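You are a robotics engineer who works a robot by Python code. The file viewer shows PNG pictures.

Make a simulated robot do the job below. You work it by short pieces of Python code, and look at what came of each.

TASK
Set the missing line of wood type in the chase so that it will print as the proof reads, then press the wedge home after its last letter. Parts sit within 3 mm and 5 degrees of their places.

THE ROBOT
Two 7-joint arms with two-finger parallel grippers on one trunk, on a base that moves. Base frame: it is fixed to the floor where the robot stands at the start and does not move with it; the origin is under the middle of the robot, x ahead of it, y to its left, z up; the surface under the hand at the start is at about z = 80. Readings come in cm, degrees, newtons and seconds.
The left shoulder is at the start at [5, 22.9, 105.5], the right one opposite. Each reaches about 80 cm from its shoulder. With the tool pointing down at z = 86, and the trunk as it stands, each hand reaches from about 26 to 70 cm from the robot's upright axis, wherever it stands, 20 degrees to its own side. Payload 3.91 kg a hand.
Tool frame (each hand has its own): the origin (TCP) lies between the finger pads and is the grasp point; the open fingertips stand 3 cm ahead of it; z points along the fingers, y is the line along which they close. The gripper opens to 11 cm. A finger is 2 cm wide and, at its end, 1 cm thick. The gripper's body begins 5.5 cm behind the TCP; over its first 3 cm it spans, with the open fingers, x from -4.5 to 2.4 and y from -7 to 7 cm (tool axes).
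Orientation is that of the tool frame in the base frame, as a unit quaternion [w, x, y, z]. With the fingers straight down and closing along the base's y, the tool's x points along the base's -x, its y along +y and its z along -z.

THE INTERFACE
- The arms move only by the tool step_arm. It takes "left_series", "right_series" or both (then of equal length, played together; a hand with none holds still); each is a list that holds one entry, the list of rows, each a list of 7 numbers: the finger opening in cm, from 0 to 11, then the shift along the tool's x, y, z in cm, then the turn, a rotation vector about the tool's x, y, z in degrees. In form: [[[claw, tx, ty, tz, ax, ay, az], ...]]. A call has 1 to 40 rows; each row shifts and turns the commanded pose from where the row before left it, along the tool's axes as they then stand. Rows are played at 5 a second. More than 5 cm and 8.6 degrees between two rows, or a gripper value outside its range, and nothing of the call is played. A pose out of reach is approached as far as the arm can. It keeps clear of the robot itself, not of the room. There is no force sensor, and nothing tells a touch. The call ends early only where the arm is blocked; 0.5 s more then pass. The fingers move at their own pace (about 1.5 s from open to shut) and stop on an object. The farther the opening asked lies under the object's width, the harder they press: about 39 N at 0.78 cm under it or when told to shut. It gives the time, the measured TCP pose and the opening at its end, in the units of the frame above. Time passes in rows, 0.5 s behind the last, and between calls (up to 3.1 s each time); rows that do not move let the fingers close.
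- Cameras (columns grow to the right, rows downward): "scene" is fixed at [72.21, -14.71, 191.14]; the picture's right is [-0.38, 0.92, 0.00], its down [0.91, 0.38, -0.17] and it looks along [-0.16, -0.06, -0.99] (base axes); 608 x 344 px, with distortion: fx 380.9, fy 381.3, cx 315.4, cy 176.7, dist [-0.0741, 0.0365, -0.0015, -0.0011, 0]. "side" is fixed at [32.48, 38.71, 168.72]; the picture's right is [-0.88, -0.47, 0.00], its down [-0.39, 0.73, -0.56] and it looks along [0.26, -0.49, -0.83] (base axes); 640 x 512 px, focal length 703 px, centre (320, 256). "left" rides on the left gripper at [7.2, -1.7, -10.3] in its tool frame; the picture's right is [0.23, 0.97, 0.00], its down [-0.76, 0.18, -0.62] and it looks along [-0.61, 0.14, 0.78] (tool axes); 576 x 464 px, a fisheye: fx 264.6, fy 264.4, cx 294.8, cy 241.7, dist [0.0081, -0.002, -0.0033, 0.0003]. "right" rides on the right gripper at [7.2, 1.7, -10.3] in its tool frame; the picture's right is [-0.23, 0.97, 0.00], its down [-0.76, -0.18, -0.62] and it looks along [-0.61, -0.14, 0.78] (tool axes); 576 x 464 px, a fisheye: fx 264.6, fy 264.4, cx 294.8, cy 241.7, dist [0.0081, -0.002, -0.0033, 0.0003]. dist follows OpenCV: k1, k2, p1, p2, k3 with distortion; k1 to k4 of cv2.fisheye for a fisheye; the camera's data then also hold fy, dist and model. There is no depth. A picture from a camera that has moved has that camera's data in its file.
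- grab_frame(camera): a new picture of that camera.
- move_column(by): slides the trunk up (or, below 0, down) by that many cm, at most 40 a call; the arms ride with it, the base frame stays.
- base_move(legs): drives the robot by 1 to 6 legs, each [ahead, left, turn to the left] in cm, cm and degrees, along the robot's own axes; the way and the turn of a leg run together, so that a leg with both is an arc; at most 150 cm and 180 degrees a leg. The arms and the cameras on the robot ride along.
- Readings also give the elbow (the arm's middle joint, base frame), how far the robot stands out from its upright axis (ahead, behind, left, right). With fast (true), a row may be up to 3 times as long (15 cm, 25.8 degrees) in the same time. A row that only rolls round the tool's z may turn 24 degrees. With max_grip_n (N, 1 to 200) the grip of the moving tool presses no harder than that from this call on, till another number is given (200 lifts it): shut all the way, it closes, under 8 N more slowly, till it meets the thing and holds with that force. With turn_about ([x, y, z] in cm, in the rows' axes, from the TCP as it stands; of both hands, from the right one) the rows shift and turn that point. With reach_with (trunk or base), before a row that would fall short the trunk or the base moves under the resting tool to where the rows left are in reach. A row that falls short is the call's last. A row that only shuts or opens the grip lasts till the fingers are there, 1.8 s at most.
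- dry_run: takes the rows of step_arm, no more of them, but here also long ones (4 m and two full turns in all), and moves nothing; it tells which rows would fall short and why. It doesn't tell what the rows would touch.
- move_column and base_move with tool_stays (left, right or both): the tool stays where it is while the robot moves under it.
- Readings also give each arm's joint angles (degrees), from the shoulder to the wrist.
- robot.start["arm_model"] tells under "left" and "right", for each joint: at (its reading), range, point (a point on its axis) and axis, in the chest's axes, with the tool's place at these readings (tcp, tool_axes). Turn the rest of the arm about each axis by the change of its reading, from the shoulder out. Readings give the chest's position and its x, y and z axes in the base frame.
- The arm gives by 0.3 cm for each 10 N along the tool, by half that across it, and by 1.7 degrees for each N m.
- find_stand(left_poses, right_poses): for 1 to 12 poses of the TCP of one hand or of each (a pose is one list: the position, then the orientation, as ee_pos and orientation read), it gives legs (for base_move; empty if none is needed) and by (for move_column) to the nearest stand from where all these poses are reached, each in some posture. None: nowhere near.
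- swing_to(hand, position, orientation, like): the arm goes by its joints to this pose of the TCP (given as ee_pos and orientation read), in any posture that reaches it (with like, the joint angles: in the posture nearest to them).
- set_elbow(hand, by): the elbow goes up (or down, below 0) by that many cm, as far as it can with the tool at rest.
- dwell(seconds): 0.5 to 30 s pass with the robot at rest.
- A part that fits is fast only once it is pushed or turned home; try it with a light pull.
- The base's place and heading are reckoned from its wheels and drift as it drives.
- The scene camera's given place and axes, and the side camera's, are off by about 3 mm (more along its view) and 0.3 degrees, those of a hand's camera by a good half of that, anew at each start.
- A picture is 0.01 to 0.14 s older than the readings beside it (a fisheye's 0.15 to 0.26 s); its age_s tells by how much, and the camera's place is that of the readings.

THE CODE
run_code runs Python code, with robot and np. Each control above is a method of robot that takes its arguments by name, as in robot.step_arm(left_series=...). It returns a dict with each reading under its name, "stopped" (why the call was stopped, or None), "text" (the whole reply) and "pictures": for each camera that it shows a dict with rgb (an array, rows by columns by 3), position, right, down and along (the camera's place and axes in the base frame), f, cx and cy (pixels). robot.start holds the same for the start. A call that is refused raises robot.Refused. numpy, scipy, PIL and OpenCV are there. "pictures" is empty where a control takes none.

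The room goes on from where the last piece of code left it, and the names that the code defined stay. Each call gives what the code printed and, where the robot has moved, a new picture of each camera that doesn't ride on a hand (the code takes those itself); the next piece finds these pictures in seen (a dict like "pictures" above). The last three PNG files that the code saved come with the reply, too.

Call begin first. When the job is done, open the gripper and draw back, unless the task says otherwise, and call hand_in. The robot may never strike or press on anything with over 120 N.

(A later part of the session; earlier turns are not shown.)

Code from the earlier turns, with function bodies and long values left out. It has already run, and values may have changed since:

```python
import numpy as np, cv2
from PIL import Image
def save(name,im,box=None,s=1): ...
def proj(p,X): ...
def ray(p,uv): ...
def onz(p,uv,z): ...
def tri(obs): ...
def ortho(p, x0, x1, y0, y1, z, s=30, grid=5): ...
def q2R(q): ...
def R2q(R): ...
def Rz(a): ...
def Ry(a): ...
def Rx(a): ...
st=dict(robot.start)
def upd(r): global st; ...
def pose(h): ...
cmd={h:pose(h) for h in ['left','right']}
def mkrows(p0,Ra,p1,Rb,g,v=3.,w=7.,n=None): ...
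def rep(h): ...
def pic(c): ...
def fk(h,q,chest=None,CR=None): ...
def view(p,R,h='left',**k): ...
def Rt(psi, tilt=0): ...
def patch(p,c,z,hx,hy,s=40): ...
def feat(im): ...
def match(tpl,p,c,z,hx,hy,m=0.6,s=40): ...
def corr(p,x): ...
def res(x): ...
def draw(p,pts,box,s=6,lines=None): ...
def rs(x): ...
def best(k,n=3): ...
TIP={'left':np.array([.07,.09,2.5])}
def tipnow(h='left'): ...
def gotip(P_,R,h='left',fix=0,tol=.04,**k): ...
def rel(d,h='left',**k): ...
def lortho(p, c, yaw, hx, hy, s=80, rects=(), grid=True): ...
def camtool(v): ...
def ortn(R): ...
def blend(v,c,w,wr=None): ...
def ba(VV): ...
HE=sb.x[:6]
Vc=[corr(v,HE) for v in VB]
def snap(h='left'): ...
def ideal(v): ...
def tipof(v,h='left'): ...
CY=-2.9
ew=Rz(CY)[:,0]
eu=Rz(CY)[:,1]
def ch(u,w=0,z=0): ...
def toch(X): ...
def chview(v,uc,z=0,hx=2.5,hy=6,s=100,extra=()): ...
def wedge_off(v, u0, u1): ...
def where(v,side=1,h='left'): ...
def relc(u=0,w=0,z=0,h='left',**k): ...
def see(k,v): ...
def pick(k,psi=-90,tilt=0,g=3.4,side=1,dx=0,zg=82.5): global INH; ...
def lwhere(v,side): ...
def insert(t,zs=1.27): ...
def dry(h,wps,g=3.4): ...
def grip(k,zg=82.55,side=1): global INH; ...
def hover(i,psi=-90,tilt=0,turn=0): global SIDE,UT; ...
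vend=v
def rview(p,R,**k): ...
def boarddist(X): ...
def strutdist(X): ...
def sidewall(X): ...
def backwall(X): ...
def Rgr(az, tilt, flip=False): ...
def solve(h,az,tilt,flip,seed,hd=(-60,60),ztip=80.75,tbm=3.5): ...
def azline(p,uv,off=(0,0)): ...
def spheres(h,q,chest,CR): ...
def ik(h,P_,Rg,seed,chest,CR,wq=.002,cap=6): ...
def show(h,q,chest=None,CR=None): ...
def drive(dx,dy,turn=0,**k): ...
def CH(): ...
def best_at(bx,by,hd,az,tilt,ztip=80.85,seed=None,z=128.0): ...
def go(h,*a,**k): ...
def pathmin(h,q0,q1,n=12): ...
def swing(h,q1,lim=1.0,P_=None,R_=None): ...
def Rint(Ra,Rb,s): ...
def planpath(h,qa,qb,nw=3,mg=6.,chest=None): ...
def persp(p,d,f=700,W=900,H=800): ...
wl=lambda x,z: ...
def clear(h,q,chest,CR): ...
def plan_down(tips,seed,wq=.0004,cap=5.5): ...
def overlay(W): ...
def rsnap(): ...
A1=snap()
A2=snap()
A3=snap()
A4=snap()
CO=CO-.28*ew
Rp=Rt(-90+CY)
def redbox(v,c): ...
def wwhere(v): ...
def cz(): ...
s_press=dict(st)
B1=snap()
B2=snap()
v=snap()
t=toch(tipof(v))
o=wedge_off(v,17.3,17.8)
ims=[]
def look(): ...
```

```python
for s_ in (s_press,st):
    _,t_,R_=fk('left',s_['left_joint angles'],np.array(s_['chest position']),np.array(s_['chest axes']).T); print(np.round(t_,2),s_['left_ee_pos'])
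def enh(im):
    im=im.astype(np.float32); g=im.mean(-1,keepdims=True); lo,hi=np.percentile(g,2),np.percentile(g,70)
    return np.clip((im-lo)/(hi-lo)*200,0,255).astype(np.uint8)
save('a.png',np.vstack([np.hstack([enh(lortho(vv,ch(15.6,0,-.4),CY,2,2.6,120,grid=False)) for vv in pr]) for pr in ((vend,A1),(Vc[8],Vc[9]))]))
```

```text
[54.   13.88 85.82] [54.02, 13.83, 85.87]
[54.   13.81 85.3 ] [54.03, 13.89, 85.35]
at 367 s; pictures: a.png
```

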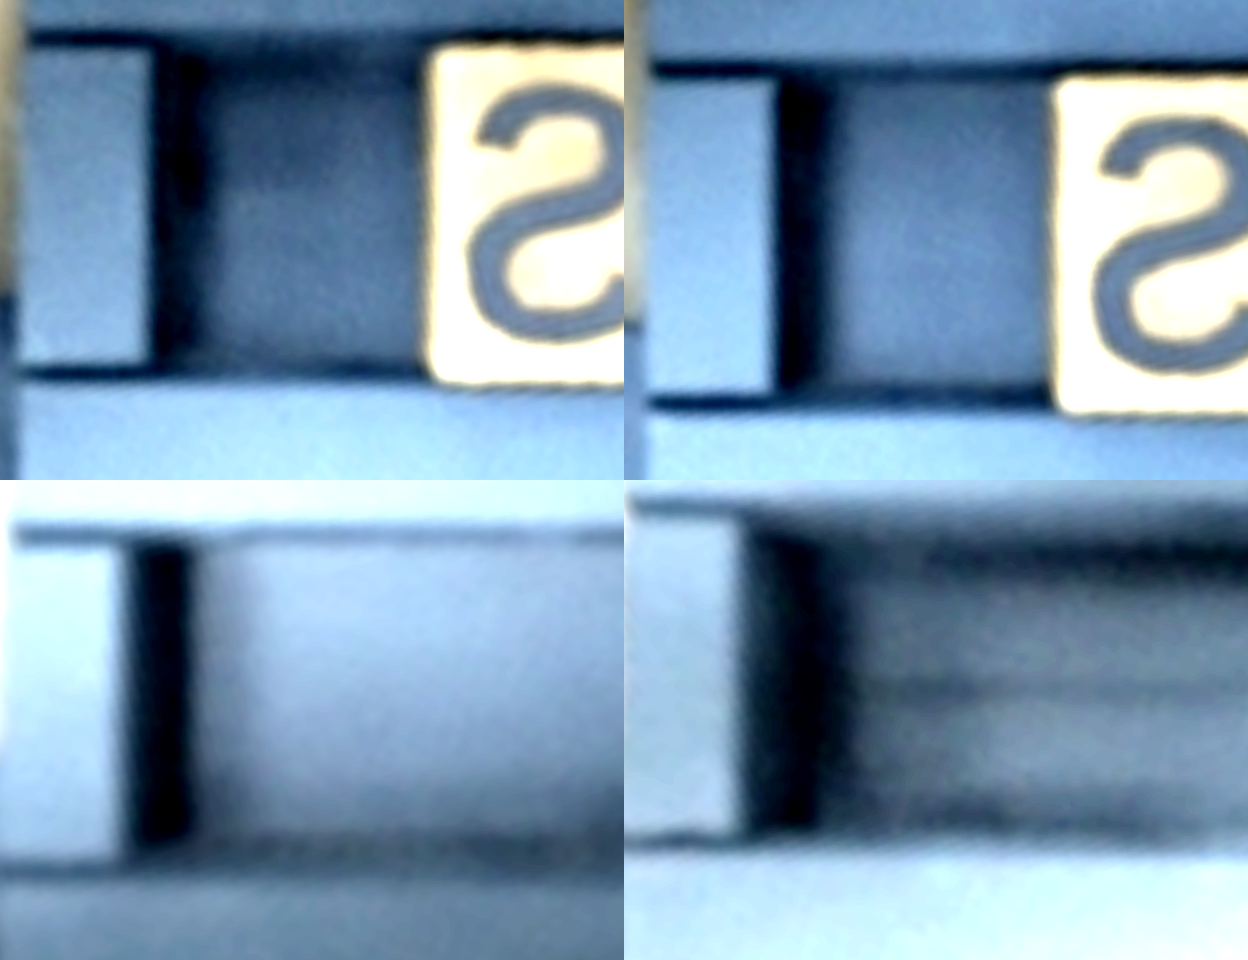

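```python
go('left',g=1.7,hold=2,max_grip_n=20)
relc(0,0,3,v=.5)
gotip([54,20,100],Rp)
Rk=Rz(180)@Rt(-90,55)
dry('right',[([52,-16,110],Rt(-179)),([52,-8,102],Rz(180)@Rt(-90,30)),([53,0,95],Rk)],g=9)
dry('right',[([52,-16,110],Rt(0)),([52,-8,102],Rz(180)@Rt(-90,30)),([53,0,95],Rk)],g=9)
v=snap(); save('a.png',chview(v,15.5,0,2.5,4,130))
```

```text
left t 368.3 pos [54.03 13.9  85.34] err [0.06 0.2  0.21] rerr [-0.2 -0.2 -0. ] gap 2.36 stop None
tip [54.09 13.84 85.73] gap 2.36 t 369.9
tip [ 54.24  20.25 100.02] err [0.24 0.25 0.02] rerr [-0.2 -0.2 -0. ] gap 2.36 t 371.7
every row is in reach
right hand would fall short: row 7, 8, 9 (row 7: joint 6, 7 at its end (1 is at the shoulder); short by 0.8 cm and 8.0 degrees; another posture of the arm reaches the last pose; with reach_with the robot looks for a place from which the rows are in reach)
at 372 s; pictures: scene, side, a.png
```

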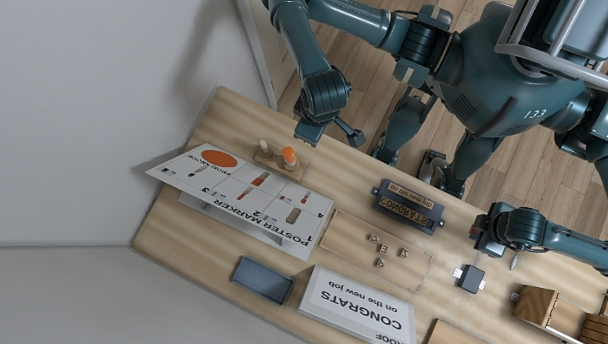

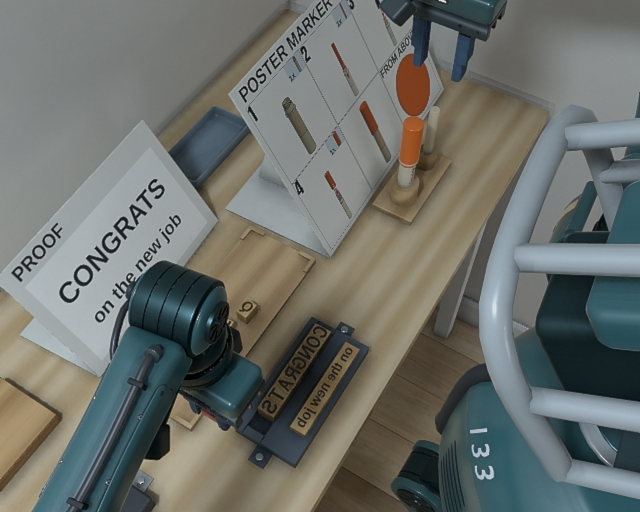

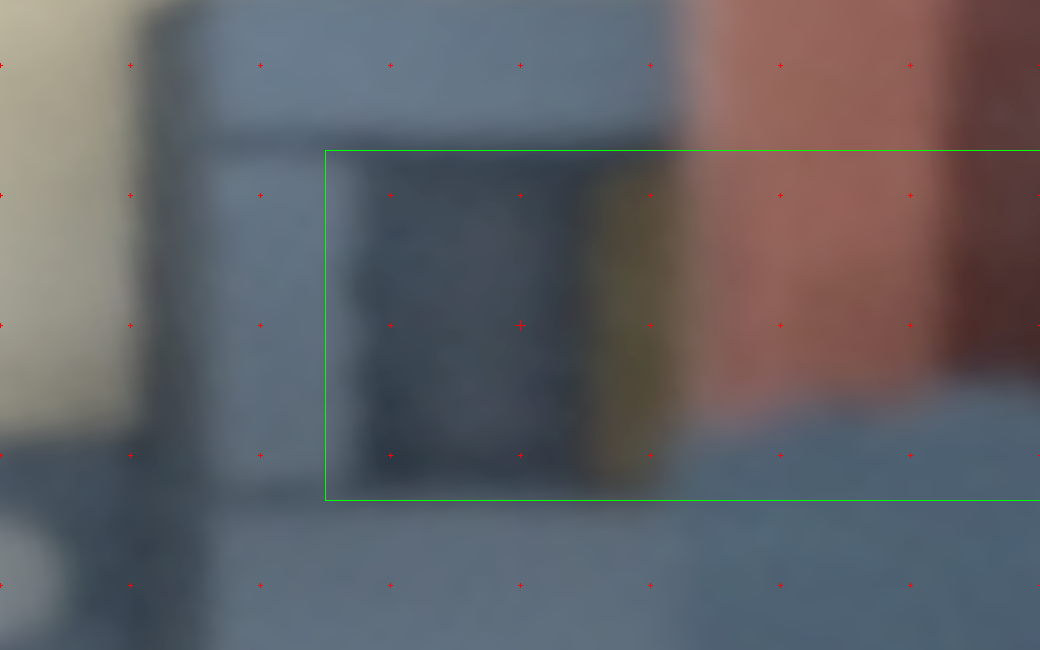

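```python
gotip([52,-16,110],Rt(-179),'right',g=9,w=8)
gotip([52,-8,103],Rz(180)@Rt(-90,30),'right',w=8)
gotip([53,-1,98],Rk,'right',w=8); print(st['right_elbow'],st['right_joint angles'])
gotip([54,8,101],Rp,hold=2)
K1=rsnap(); print(K1['position'])
save('a.png',K1,None,2)
pv=persp(K1,tipnow()-K1['position'],f=2500,W=800,H=700); save('b.png',pv)
```

```text
tip [ 51.96 -15.89 109.82] err [-0.04  0.11 -0.18] rerr [-0.5 -0.  -0.2] gap 9.02 t 374.3
tip [ 51.96  -7.92 103.01] err [-0.04  0.08  0.01] rerr [-0.3 -0.  -0.3] gap 9.02 t 377.3
tip [52.94 -0.94 97.97] err [-0.06  0.06 -0.03] rerr [-0.4 -0.1  0. ] gap 9.02 t 378.7
[32.56, -40.1, 115.53] [115.6, 70.6, -121.1, 124.3, -38.6, 43.5, 115.5]
tip [ 54.08   8.15 101.24] err [0.08 0.15 0.24] rerr [-0.1 -0.2  0.1] gap 2.36 t 380.2
[ 51.2  -15.55  99.54]
at 381 s; pictures: scene, side, a.png, b.png
```

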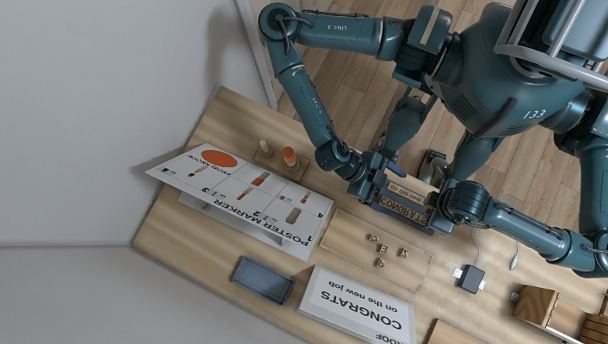

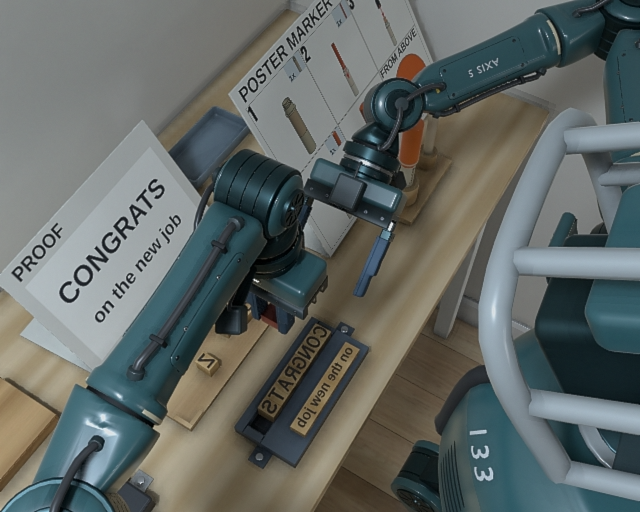

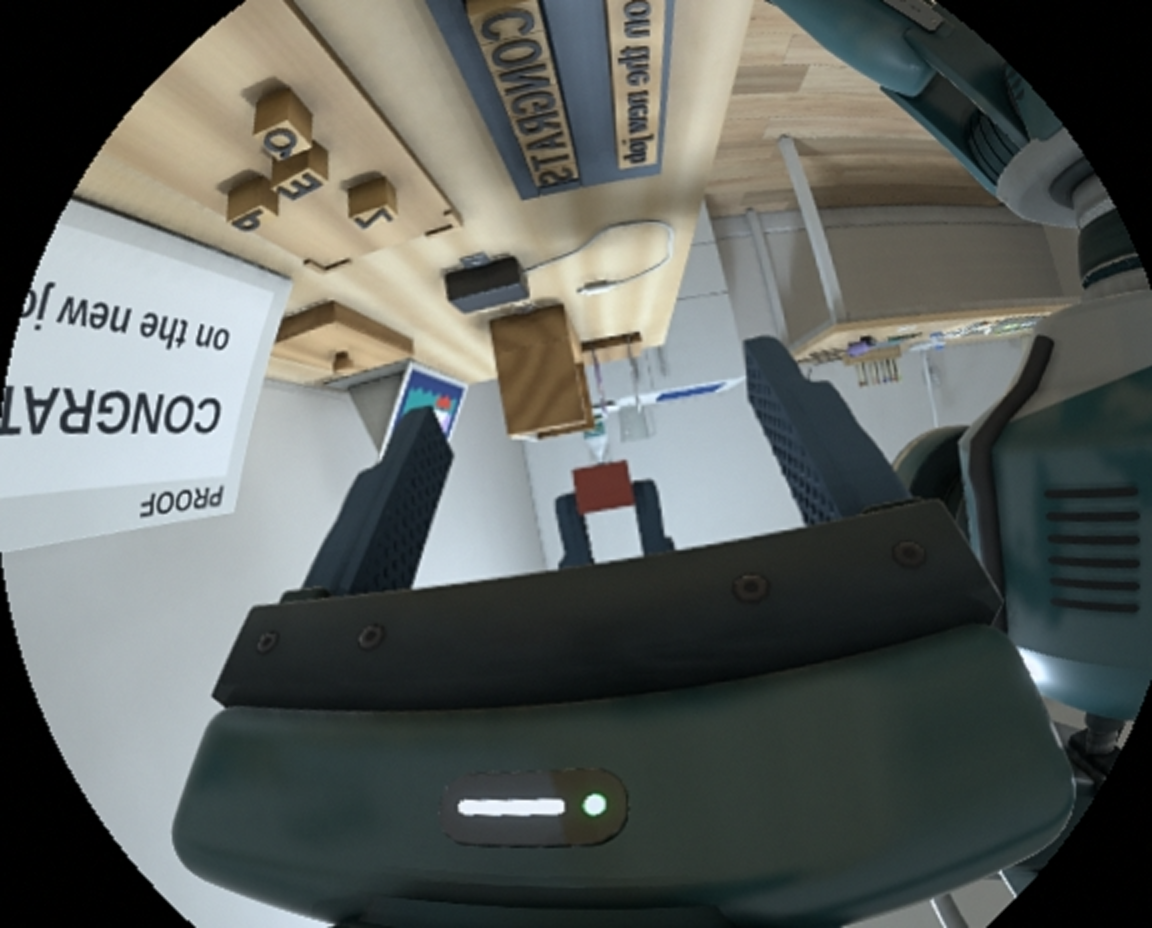

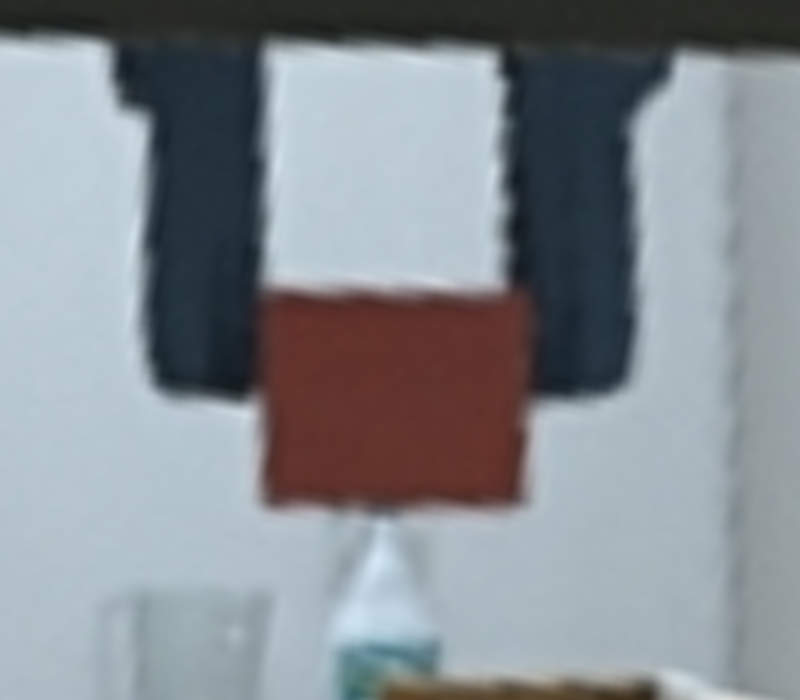

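```python
gotip([54,13,101],Rp)
gotip([54,13,101],Rt(-150),w=8)
gotip([54,11,100.5],Rt(-180+7),w=8,hold=2)
K2=rsnap(); i1=persp(K2,tipnow()-K2['position']+[0,0,-.3],f=3500,W=650,H=650)['rgb']
gotip([54,12,102],Rt(-90,-25),w=8,hold=2)
K3=rsnap(); i2=persp(K3,tipnow()-K3['position']+[0,0,-.3],f=3500,W=650,H=650)['rgb']
save('b.png',np.hstack([i1,i2]))
```

```text
tip [ 54.13  13.26 101.18] err [0.13 0.26 0.18] rerr [-0.1 -0.1 -0. ] gap 2.36 t 381.6
tip [ 54.11  13.24 101.16] err [0.11 0.24 0.16] rerr [-0.   0.1  0.3] gap 2.36 t 383.6
tip [ 54.05  11.29 100.43] err [ 0.05  0.29 -0.07] rerr [-0.1 -0.   0.1] gap 2.36 t 384.7
tip [ 53.97  12.26 102.09] err [-0.03  0.26  0.09] rerr [-0.3 -0.1  0.1] gap 2.36 t 388.4
at 389 s; pictures: scene, side, b.png
```

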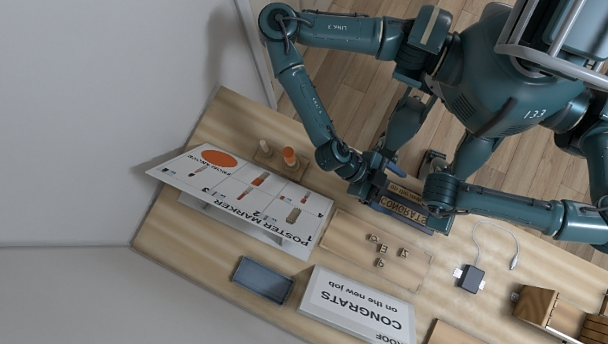

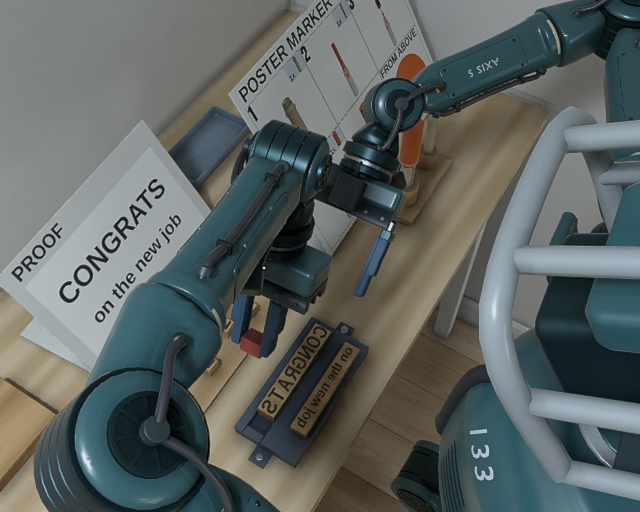

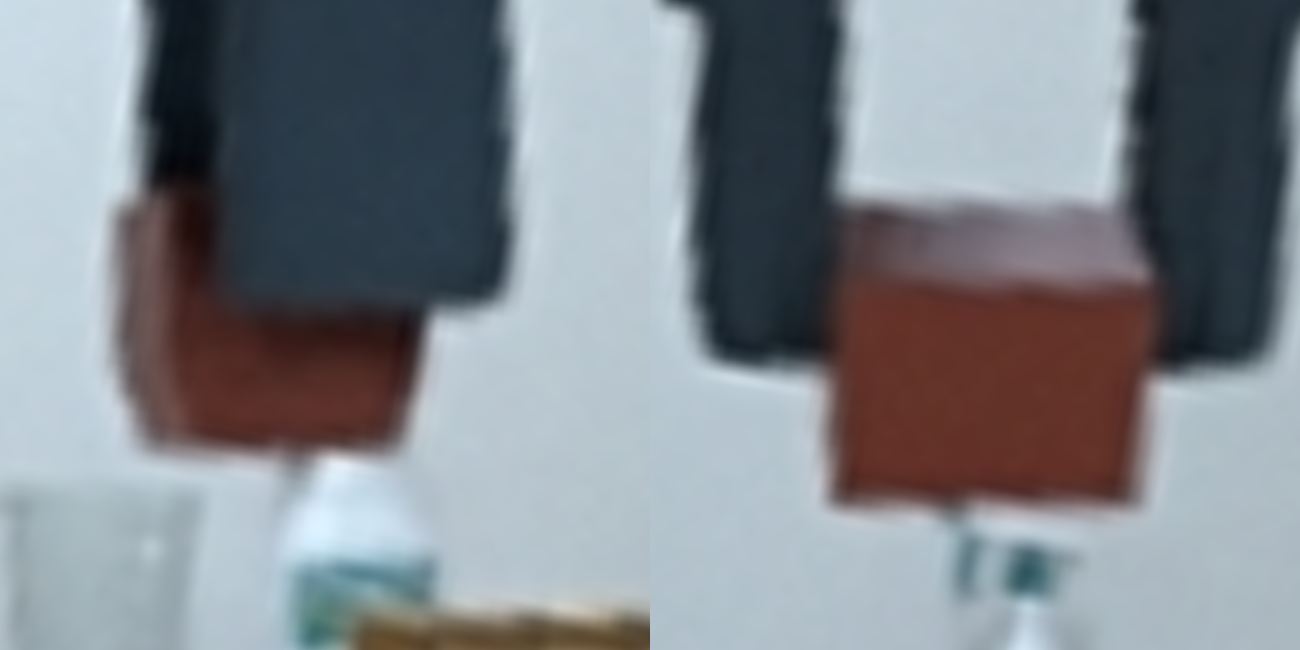

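```python
print(tipnow('left'), tipnow('right'))
gotip([52,-8,103],Rz(180)@Rt(-90,30),'right')
gotip([52,-16,110],Rt(-179),'right')
print(tipnow('left'), tipnow('right'))
import inspect
```

```text
[ 53.95664868  12.25078423 102.09287502] [52.93990825 -0.96570536 97.95682714]
tip [ 52.21  -7.88 102.91] err [ 0.21  0.12 -0.09] rerr [-0.3  0.1 -0.2] gap 9.02 t 390.2
tip [ 52.07 -15.98 110.04] err [0.07 0.02 0.04] rerr [-0.2  0.2  0. ] gap 9.02 t 393.4
[ 53.9574527   12.25142032 102.09319226] [ 52.0698927  -15.98029088 110.0400408 ]
at 393 s; pictures: scene, side
```

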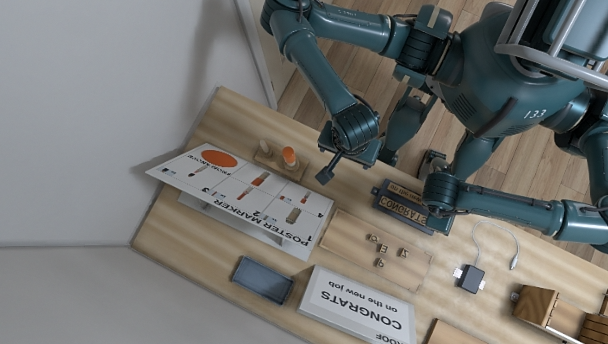

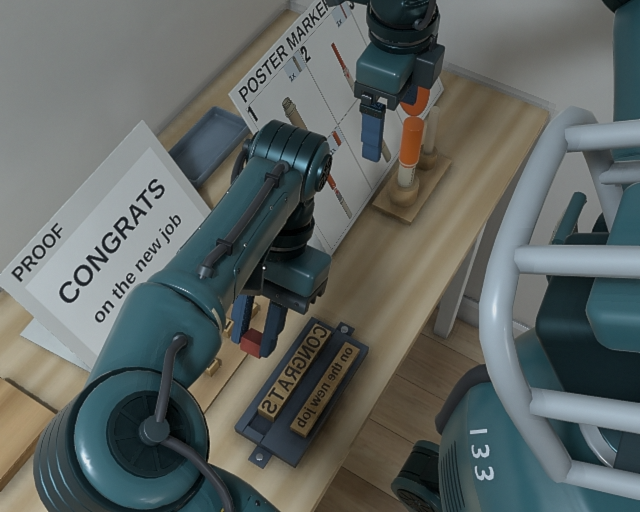

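```python
gotip([50,-22,116],Rt(-179),'right')
gotip(ch(16.15,0,12)-Rp@np.array([-.4,0,0]),Rp,v=2.5)
gotip(ch(16.15,0,4.5)-Rp@np.array([-.4,0,0]),Rp,v=2,hold=2)
v=snap()
t=tipof(v); print(toch(t))
print(redbox(v,t+[0,0,.9]))
print(wwhere(v))
save('a.png',v,(150,150,450,400),3)
save('b.png',chview(v,15,0,3.5,5,80))
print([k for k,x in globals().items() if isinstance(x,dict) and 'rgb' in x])
```

```text
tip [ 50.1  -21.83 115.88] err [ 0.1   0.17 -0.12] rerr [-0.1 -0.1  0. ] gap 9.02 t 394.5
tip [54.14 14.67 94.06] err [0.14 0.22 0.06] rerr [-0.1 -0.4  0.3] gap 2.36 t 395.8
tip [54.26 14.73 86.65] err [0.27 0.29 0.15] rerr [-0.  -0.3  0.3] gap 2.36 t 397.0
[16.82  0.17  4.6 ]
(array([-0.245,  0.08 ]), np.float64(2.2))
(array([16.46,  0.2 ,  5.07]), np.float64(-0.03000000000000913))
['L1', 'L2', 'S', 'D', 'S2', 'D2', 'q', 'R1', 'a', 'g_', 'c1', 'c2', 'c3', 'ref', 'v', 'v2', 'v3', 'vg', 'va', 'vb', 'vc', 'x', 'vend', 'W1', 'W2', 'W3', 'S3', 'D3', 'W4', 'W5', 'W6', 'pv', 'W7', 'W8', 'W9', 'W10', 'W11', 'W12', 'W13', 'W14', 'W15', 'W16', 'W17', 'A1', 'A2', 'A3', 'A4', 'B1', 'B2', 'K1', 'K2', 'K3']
at 397 s; pictures: scene, side, a.png, b.png
```

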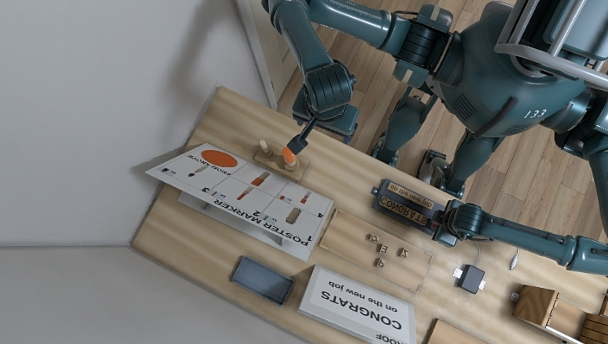

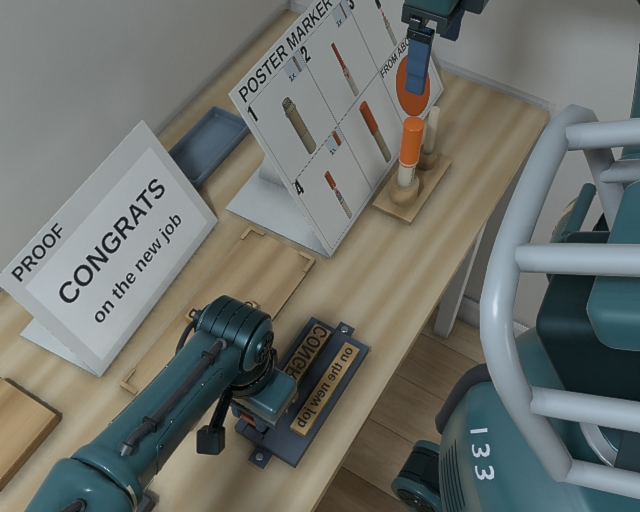

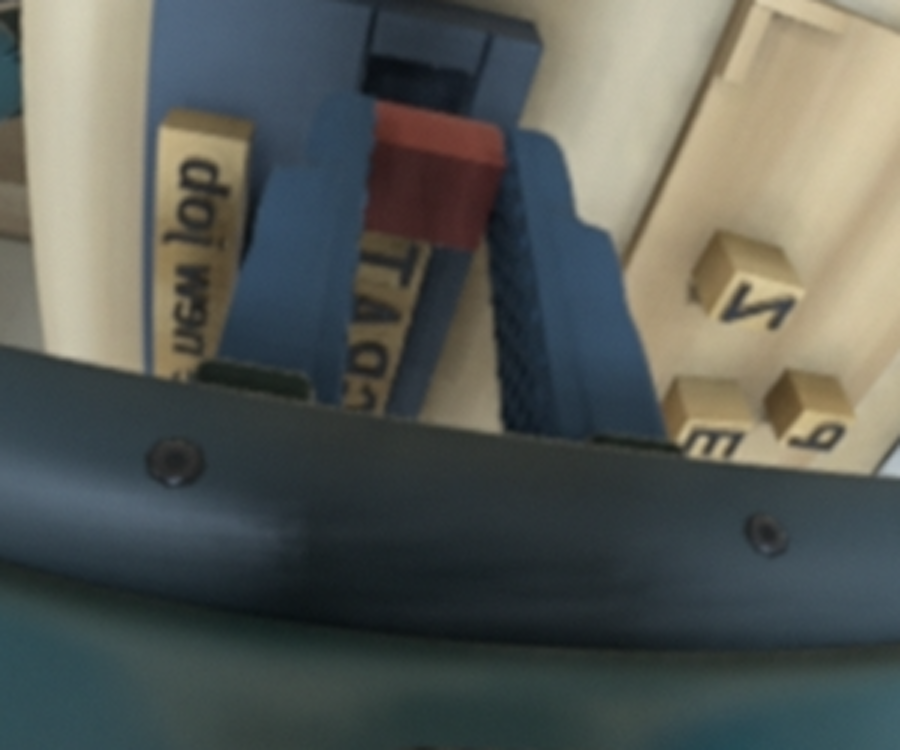

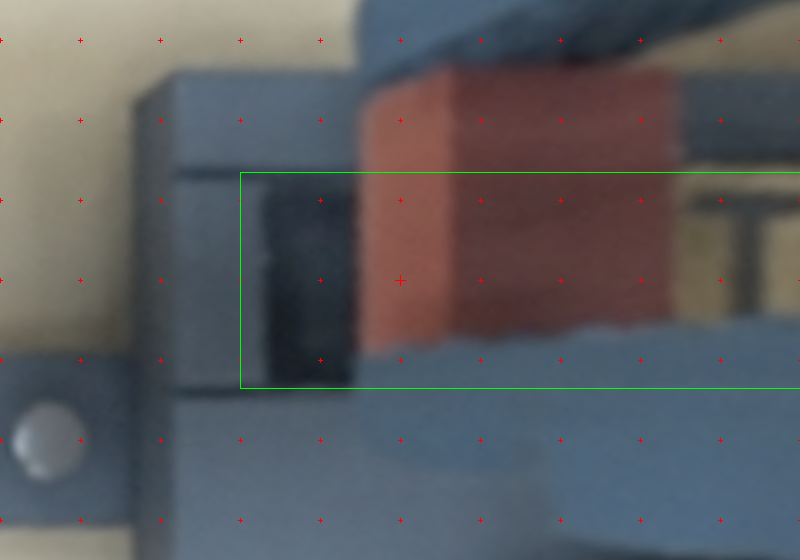

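```python
for k in ['K1','K2','K3','B1','B2','A1','A2','A3','A4','vend']:
    x=globals()[k]; print(k,np.round(x['position'],1),np.round(x['along'],2), x.get('gap'))
def crop_at(x,P,r=45,s=8):
    uv=proj(x,np.array(P,float)); u0,v0=int(uv[0]),int(uv[1])
    im=cv2.copyMakeBorder(x['rgb'],r,r,r,r,cv2.BORDER_CONSTANT)
    return cv2.resize(im[v0:v0+2*r,u0:u0+2*r],None,fx=s,fy=s,interpolation=cv2.INTER_CUBIC)
def gam(im,g=.6): return (255*(im/255.)**g).astype(np.uint8)
Image.fromarray(np.hstack([gam(crop_at(K3,[54,12.3,102],50,6)),gam(crop_at(K2,[54,12.3,102],50,6))])).save('a.png')
Image.fromarray(np.hstack([gam(crop_at(vend,ch(16,0,0),60,6)),gam(crop_at(B2,ch(16,0,0),60,6))])).save('b.png')
```

```text
K1 [ 51.2 -15.6  99.5] [0.14 0.99 0.04] None
K2 [ 51.2 -15.6  99.5] [0.14 0.99 0.04] None
K3 [ 51.2 -15.6  99.5] [0.14 0.99 0.04] None
B1 [52.7 21.2 99. ] [ 0.11 -0.62 -0.78] 3.3
B2 [54.  14.4 99.6] [ 0.11 -0.61 -0.78] 3.3
A1 [54.5 13.3 99.3] [ 0.61  0.14 -0.78] 3.43
A2 [ 54.7   4.8 100.3] [ 0.61  0.14 -0.78] 3.43
A3 [49.6  1.  99.8] [ 0.53 -0.33 -0.78] 3.43
A4 [50.9 -1.7 97.9] [ 0.11 -0.62 -0.78] 3.43
vend [54.6 13.3 99.4] [ 0.61  0.14 -0.78] 3.43
at 397 s; pictures: a.png, b.png
```

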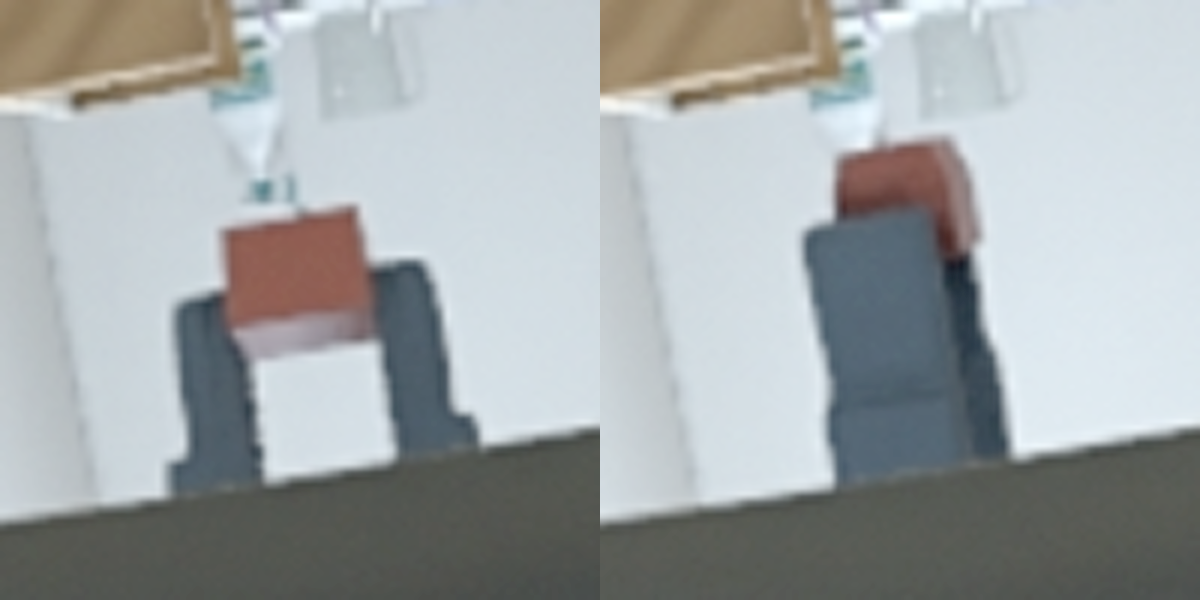

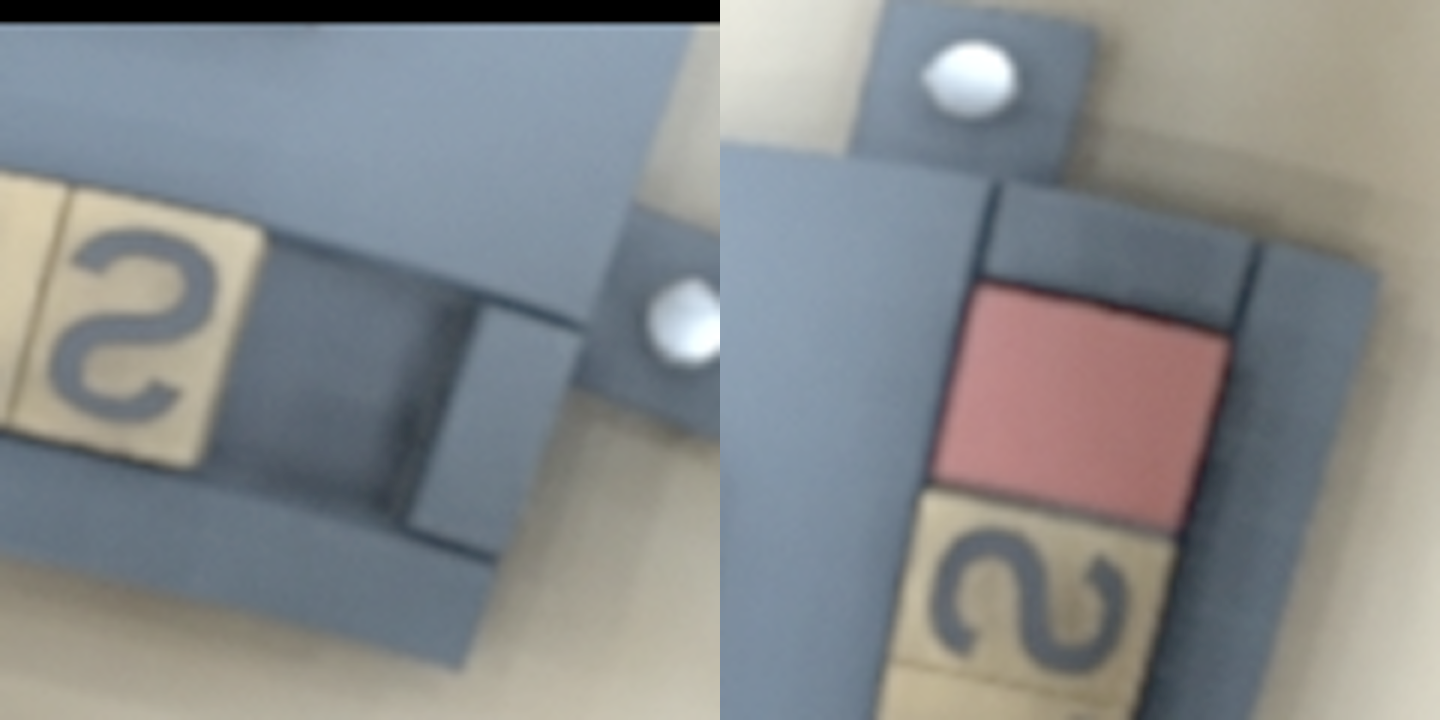

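```python
def prof(v,w0,w1,z=0,u0=13.5,u1=19):
    us=np.arange(u0,u1,.01); ws=np.arange(w0,w1,.05)
    X=CO+us[:,None,None]*eu+ws[None,:,None]*ew+np.array([0,0,z])
    uv=proj(v,X).astype(np.float32); im=cv2.remap(v['rgb'].astype(np.float32),uv[...,0],uv[...,1],cv2.INTER_CUBIC)
    return us,im.mean(1)
def edges(v,w0,w1,z=0,c=0,thr=.6,**k):
    us,p=prof(v,w0,w1,z,**k); g=np.convolve(np.gradient(p[:,c]),np.ones(7)/7,'same'); a=np.abs(g)
    return [(round(us[i],2),round(float(g[i]),1)) for i in range(8,len(us)-8) if a[i]==a[i-8:i+9].max() and a[i]>thr]
for k in ['vend','A1','A2','B1','B2','v']:
    x=globals()[k]; print(k)
    for w in [(1.6,2.4),(.3,1.0),(-1,-.3),(-2.4,-1.6)]: print('  ',w,edges(x,*w,thr=.5))
ims=[gam(lortho(x,ch(16,0,0),CY,3,3,100,grid=False),.7) for x in (vend,B2)]
Image.fromarray(np.vstack(ims)).save('a.png')
```

```text
vend
   (1.6, 2.4) [(np.float64(17.96), 1.9), (np.float64(18.44), 0.9)]
   (0.3, 1.0) [(np.float64(13.66), 0.5), (np.float64(13.89), -0.9), (np.float64(14.26), 2.0), (np.float64(14.6), -5.5), (np.float64(16.33), -0.8), (np.float64(16.45), -0.8), (np.float64(16.94), 2.6), (np.float64(18.14), 0.6), (np.float64(18.41), 0.9), (np.float64(18.64), 0.6)]
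   (-1, -0.3) [(np.float64(13.9), -0.7), (np.float64(14.3), 3.0), (np.float64(14.61), -6.3), (np.float64(16.48), -0.7), (np.float64(16.94), 2.7), (np.float64(17.98), -2.4)]
   (-2.4, -1.6) [(np.float64(17.98), -2.3), (np.float64(18.79), 1.7)]
A1
   (1.6, 2.4) [(np.float64(18.12), 1.0), (np.float64(18.4), 0.8)]
   (0.3, 1.0) [(np.float64(13.9), -1.4), (np.float64(14.25), 2.9), (np.float64(14.59), -6.4), (np.float64(16.33), -0.8), (np.float64(16.46), -0.9), (np.float64(16.92), 3.3), (np.float64(18.01), 0.9), (np.float64(18.39), 0.7)]
   (-1, -0.3) [(np.float64(13.97), -2.8), (np.float64(14.32), 5.4), (np.float64(14.59), -6.3), (np.float64(16.43), -1.2), (np.float64(16.72), -0.5), (np.float64(16.93), 3.7), (np.float64(17.95), -1.1)]
   (-2.4, -1.6) [(np.float64(17.95), -1.7), (np.float64(18.57), 4.0), (np.float64(18.74), 2.6)]
A2
   (1.6, 2.4) [(np.float64(18.08), 2.4)]
   (0.3, 1.0) [(np.float64(13.61), -1.5), (np.float64(14.05), 0.6), (np.float64(14.6), -0.5), (np.float64(15.02), 1.8), (np.float64(15.27), -4.7), (np.float64(17.02), 2.0), (np.float64(18.07), 1.9), (np.float64(18.4), 0.6)]
   (-1, -0.3) [(np.float64(13.96), 0.6), (np.float64(14.25), -0.5), (np.float64(14.68), -1.3), (np.float64(15.09), 1.9), (np.float64(15.29), -4.3), (np.float64(17.03), 1.7), (np.float64(18.11), -0.7), (np.float64(18.49), 0.5)]
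   (-2.4, -1.6) [(np.float64(18.06), -0.5), (np.float64(18.27), 2.0), (np.float64(18.63), -0.8)]
B1
   (1.6, 2.4) [(np.float64(18.29), 3.1), (np.float64(18.61), 0.7)]
   (0.3, 1.0) [(np.float64(13.79), -2.6), (np.float64(14.02), 2.4), (np.float64(16.19), -2.1), (np.float64(16.64), -1.2), (np.float64(18.08), -0.6), (np.float64(18.31), 1.8), (np.float64(18.62), 0.9)]
   (-1, -0.3) [(np.float64(13.79), -2.8), (np.float64(14.04), 2.5), (np.float64(16.18), -1.7), (np.float64(16.46), -0.8), (np.float64(16.64), -1.1), (np.float64(18.6), 0.7)]
   (-2.4, -1.6) [(np.float64(17.82), -1.3), (np.float64(18.18), -0.6), (np.float64(18.34), 0.7)]
B2
   (1.6, 2.4) [(np.float64(17.98), 1.7), (np.float64(18.16), 0.9), (np.float64(18.76), 1.2)]
   (0.3, 1.0) [(np.float64(13.59), -0.7), (np.float64(13.97), 2.2), (np.float64(14.31), -4.0), (np.float64(14.52), 3.4), (np.float64(16.67), -6.5), (np.float64(16.98), 0.8), (np.float64(17.71), 0.6), (np.float64(18.14), 1.2), (np.float64(18.74), 1.4)]
   (-1, -0.3) [(np.float64(13.68), -1.4), (np.float64(14.05), 3.5), (np.float64(14.31), -5.7), (np.float64(14.52), 4.7), (np.float64(16.67), -7.6), (np.float64(16.83), 2.1), (np.float64(17.86), -1.5), (np.float64(18.77), 0.7)]
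   (-2.4, -1.6) [(np.float64(17.84), -1.6), (np.float64(18.53), 3.0), (np.float64(18.77), 2.8)]
v
   (1.6, 2.4) [(np.float64(14.37), 1.8), (np.float64(15.48), -2.2), (np.float64(17.82), -0.7), (np.float64(18.35), 3.0), (np.float64(18.67), 0.6)]
   (0.3, 1.0) [(np.float64(14.37), 1.9), (np.float64(15.5), -4.1), (np.float64(16.71), 1.3), (np.float64(18.36), 1.9), (np.float64(18.69), 0.7)]
   (-1, -0.3) [(np.float64(14.38), 0.9), (np.float64(15.06), 0.6), (np.float64(15.5), -3.6), (np.float64(16.69), 1.6), (np.float64(18.38), 0.7), (np.float64(18.68), 0.6)]
   (-2.4, -1.6) [(np.float64(17.82), -1.2), (np.float64(18.22), -0.6)]
at 397 s; pictures: a.png
```

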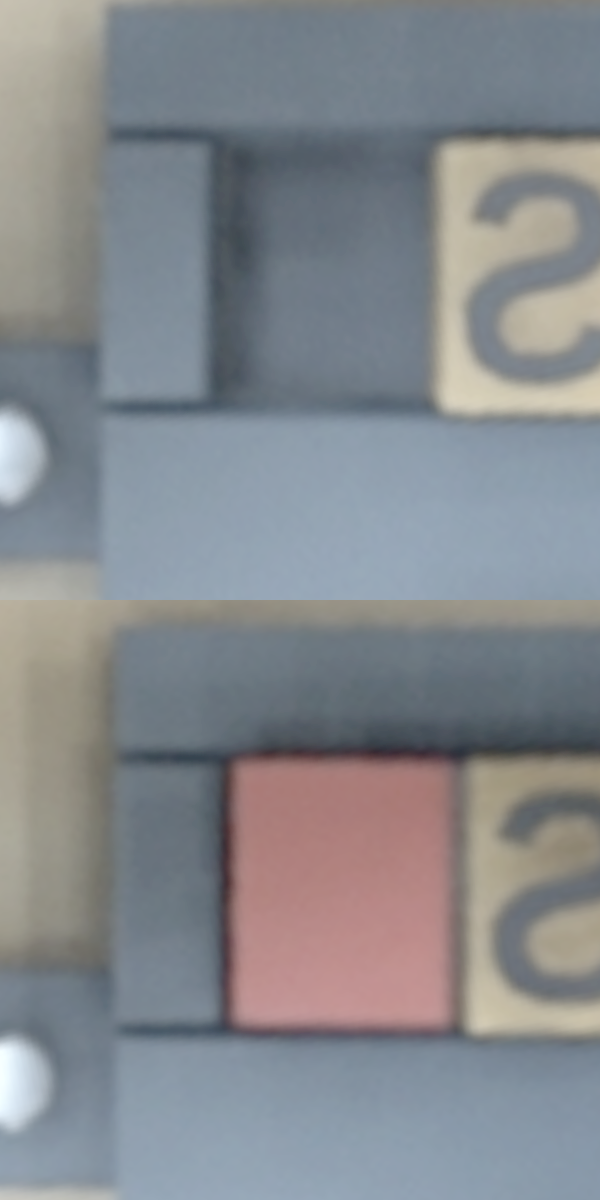

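```python
ims=[gam(lortho(x,ch(8.5,0,1.3),CY,3,10.5,60,grid=False),.7) for x in (A2,A3,A4)]
Image.fromarray(np.vstack(ims)).save('a.png')
def edges2(v,w0,w1,z,u0,u1):
    us,p=prof(v,w0,w1,z,u0,u1); r=p[:,0]; 
    from scipy.ndimage import gaussian_filter1d as G
    d=G(r,3)-G(r,25)
    return [(round(float(us[i]),2),round(float(d[i]))) for i in range(20,len(us)-20) if d[i]==d[i-20:i+21].min() and d[i]<-3]
for x in (A2,A3,A4):
    print(edges2(x,1.05,1.2,1.3,-1,17)); print(edges2(x,-1.2,-1.05,1.3,-1,17))
```

```text
[(-0.56, -19), (0.11, -44), (1.38, -4), (2.92, -4), (3.85, -12), (4.21, -5), (5.64, -13), (6.79, -4), (7.44, -6), (9.23, -8), (10.14, -6), (11.01, -6), (11.47, -4), (12.85, -14), (14.79, -24), (16.18, -9)]
[(-0.57, -14), (0.09, -38), (1.61, -4), (2.05, -5), (3.05, -4), (3.83, -8), (5.64, -14), (6.73, -3), (7.42, -8), (7.8, -6), (9.23, -9), (9.64, -3), (10.68, -5), (10.99, -8), (11.85, -4), (12.12, -4), (12.84, -27), (14.05, -5), (14.78, -24), (16.23, -6)]
[(-0.61, -5), (0.01, -22), (0.88, -6), (1.2, -4), (2.92, -6), (4.0, -6), (5.24, -7), (6.36, -3), (7.33, -5), (7.64, -4), (8.28, -6), (9.14, -9), (10.15, -8), (10.93, -7), (11.48, -4), (12.76, -18), (13.64, -6), (14.73, -19), (16.69, -19)]
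[(0.0, -28), (1.95, -5), (3.75, -9), (6.76, -4), (7.38, -3), (8.62, -4), (9.16, -8), (10.51, -4), (11.77, -9), (12.75, -11), (13.43, -5), (13.95, -7), (15.16, -16), (15.82, -16), (16.74, -7)]
[(-0.07, -29), (0.83, -4), (1.83, -7), (2.7, -5), (3.63, -16), (5.24, -55)]
[(-0.08, -34), (1.31, -4), (1.82, -8), (2.43, -7), (3.63, -9), (4.34, -42)]
at 397 s; pictures: a.png
```

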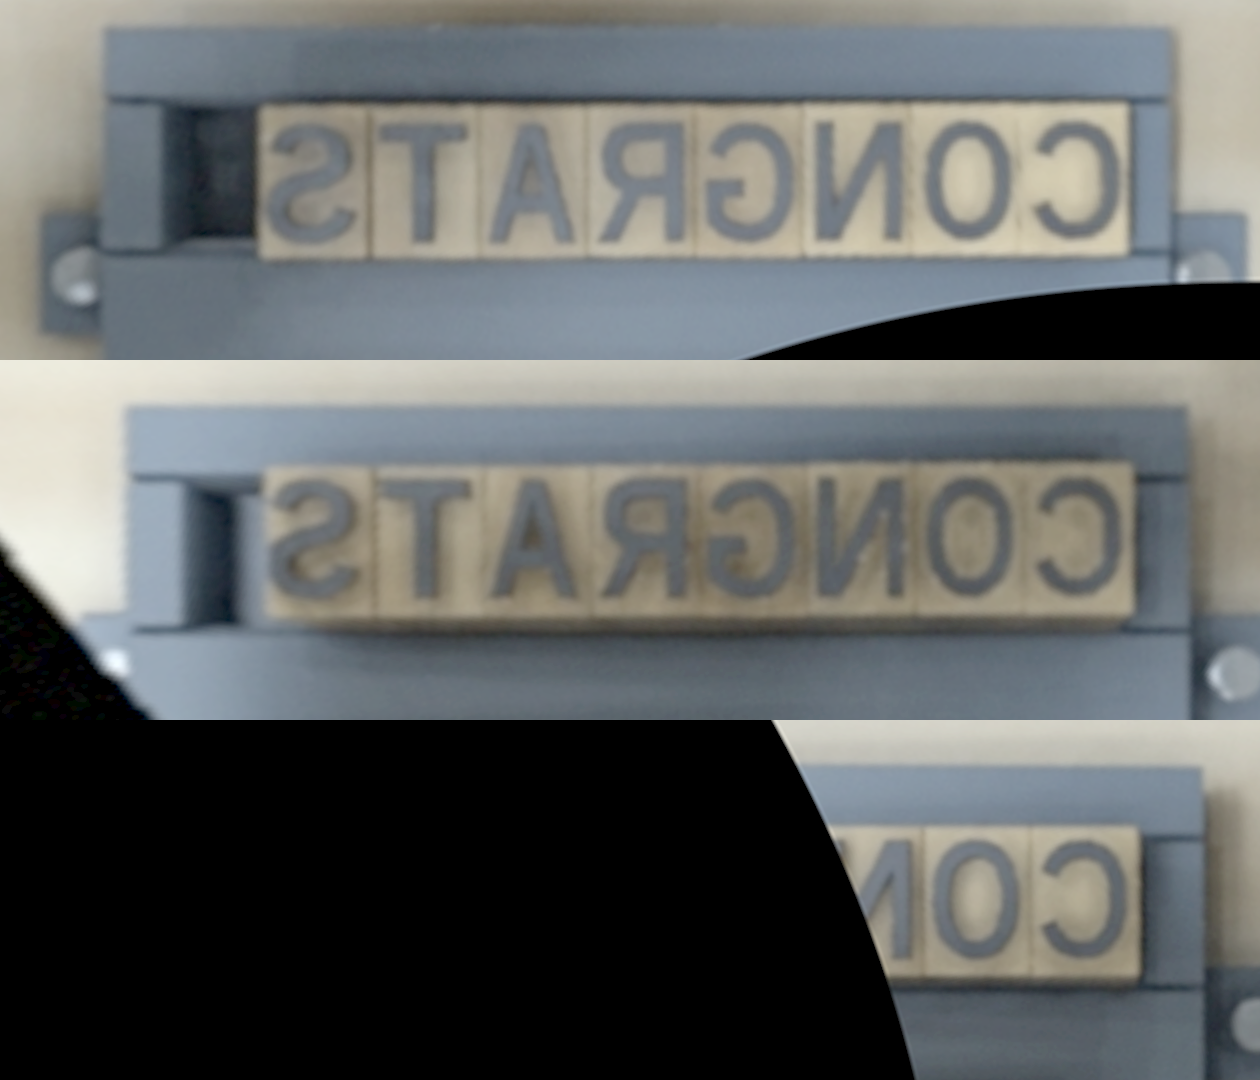

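```python
INH=np.array([-.4,0,-.9])
gotip(ch(16.45,-.1,2.6),Rp,v=1.5,hold=1)
gotip(ch(16.25,-.1,1.45),Rp,v=1,hold=2)
v=snap(); print(toch(tipof(v)),wwhere(v))
for w in [(1.6,2.4),(.3,1.0),(-1,-.3),(-2.4,-1.6)]: print('  ',w,[(float(a),b) for a,b in edges(v,*w,thr=.5,u0=11)])
save('a.png',v,(150,150,450,400),3)
save('b.png',gam(chview(v,15,0,3.5,5,80),.7))
```

```text
tip [54.05 14.52 84.64] err [0.16 0.17 0.04] rerr [-0.  -0.3  0.3] gap 2.36 t 397.9
tip [54.06 14.37 83.49] err [0.18 0.22 0.04] rerr [-0.  -0.3  0.3] gap 2.36 t 398.9
[16.48  0.04  1.52] (array([1.608e+01, 1.000e-02, 2.420e+00]), np.float64(0.02999999999998959))
   (1.6, 2.4) [(15.73, 0.6), (16.75, -0.7), (18.47, 2.7), (18.79, 0.7)]
   (0.3, 1.0) [(11.79, -1.2), (12.28, 1.0), (13.38, 1.3), (15.73, 1.6), (16.65, -3.2), (17.83, 1.0), (18.49, 1.6), (18.83, 0.7)]
   (-1, -0.3) [(11.64, -0.7), (11.78, -0.7), (13.37, 1.0), (15.76, 0.9), (16.65, -3.2), (17.83, 0.6), (18.83, 0.7)]
   (-2.4, -1.6) [(16.75, -0.5), (17.86, -0.7), (18.5, 0.5)]
at 399 s; pictures: scene, side, a.png, b.png
```

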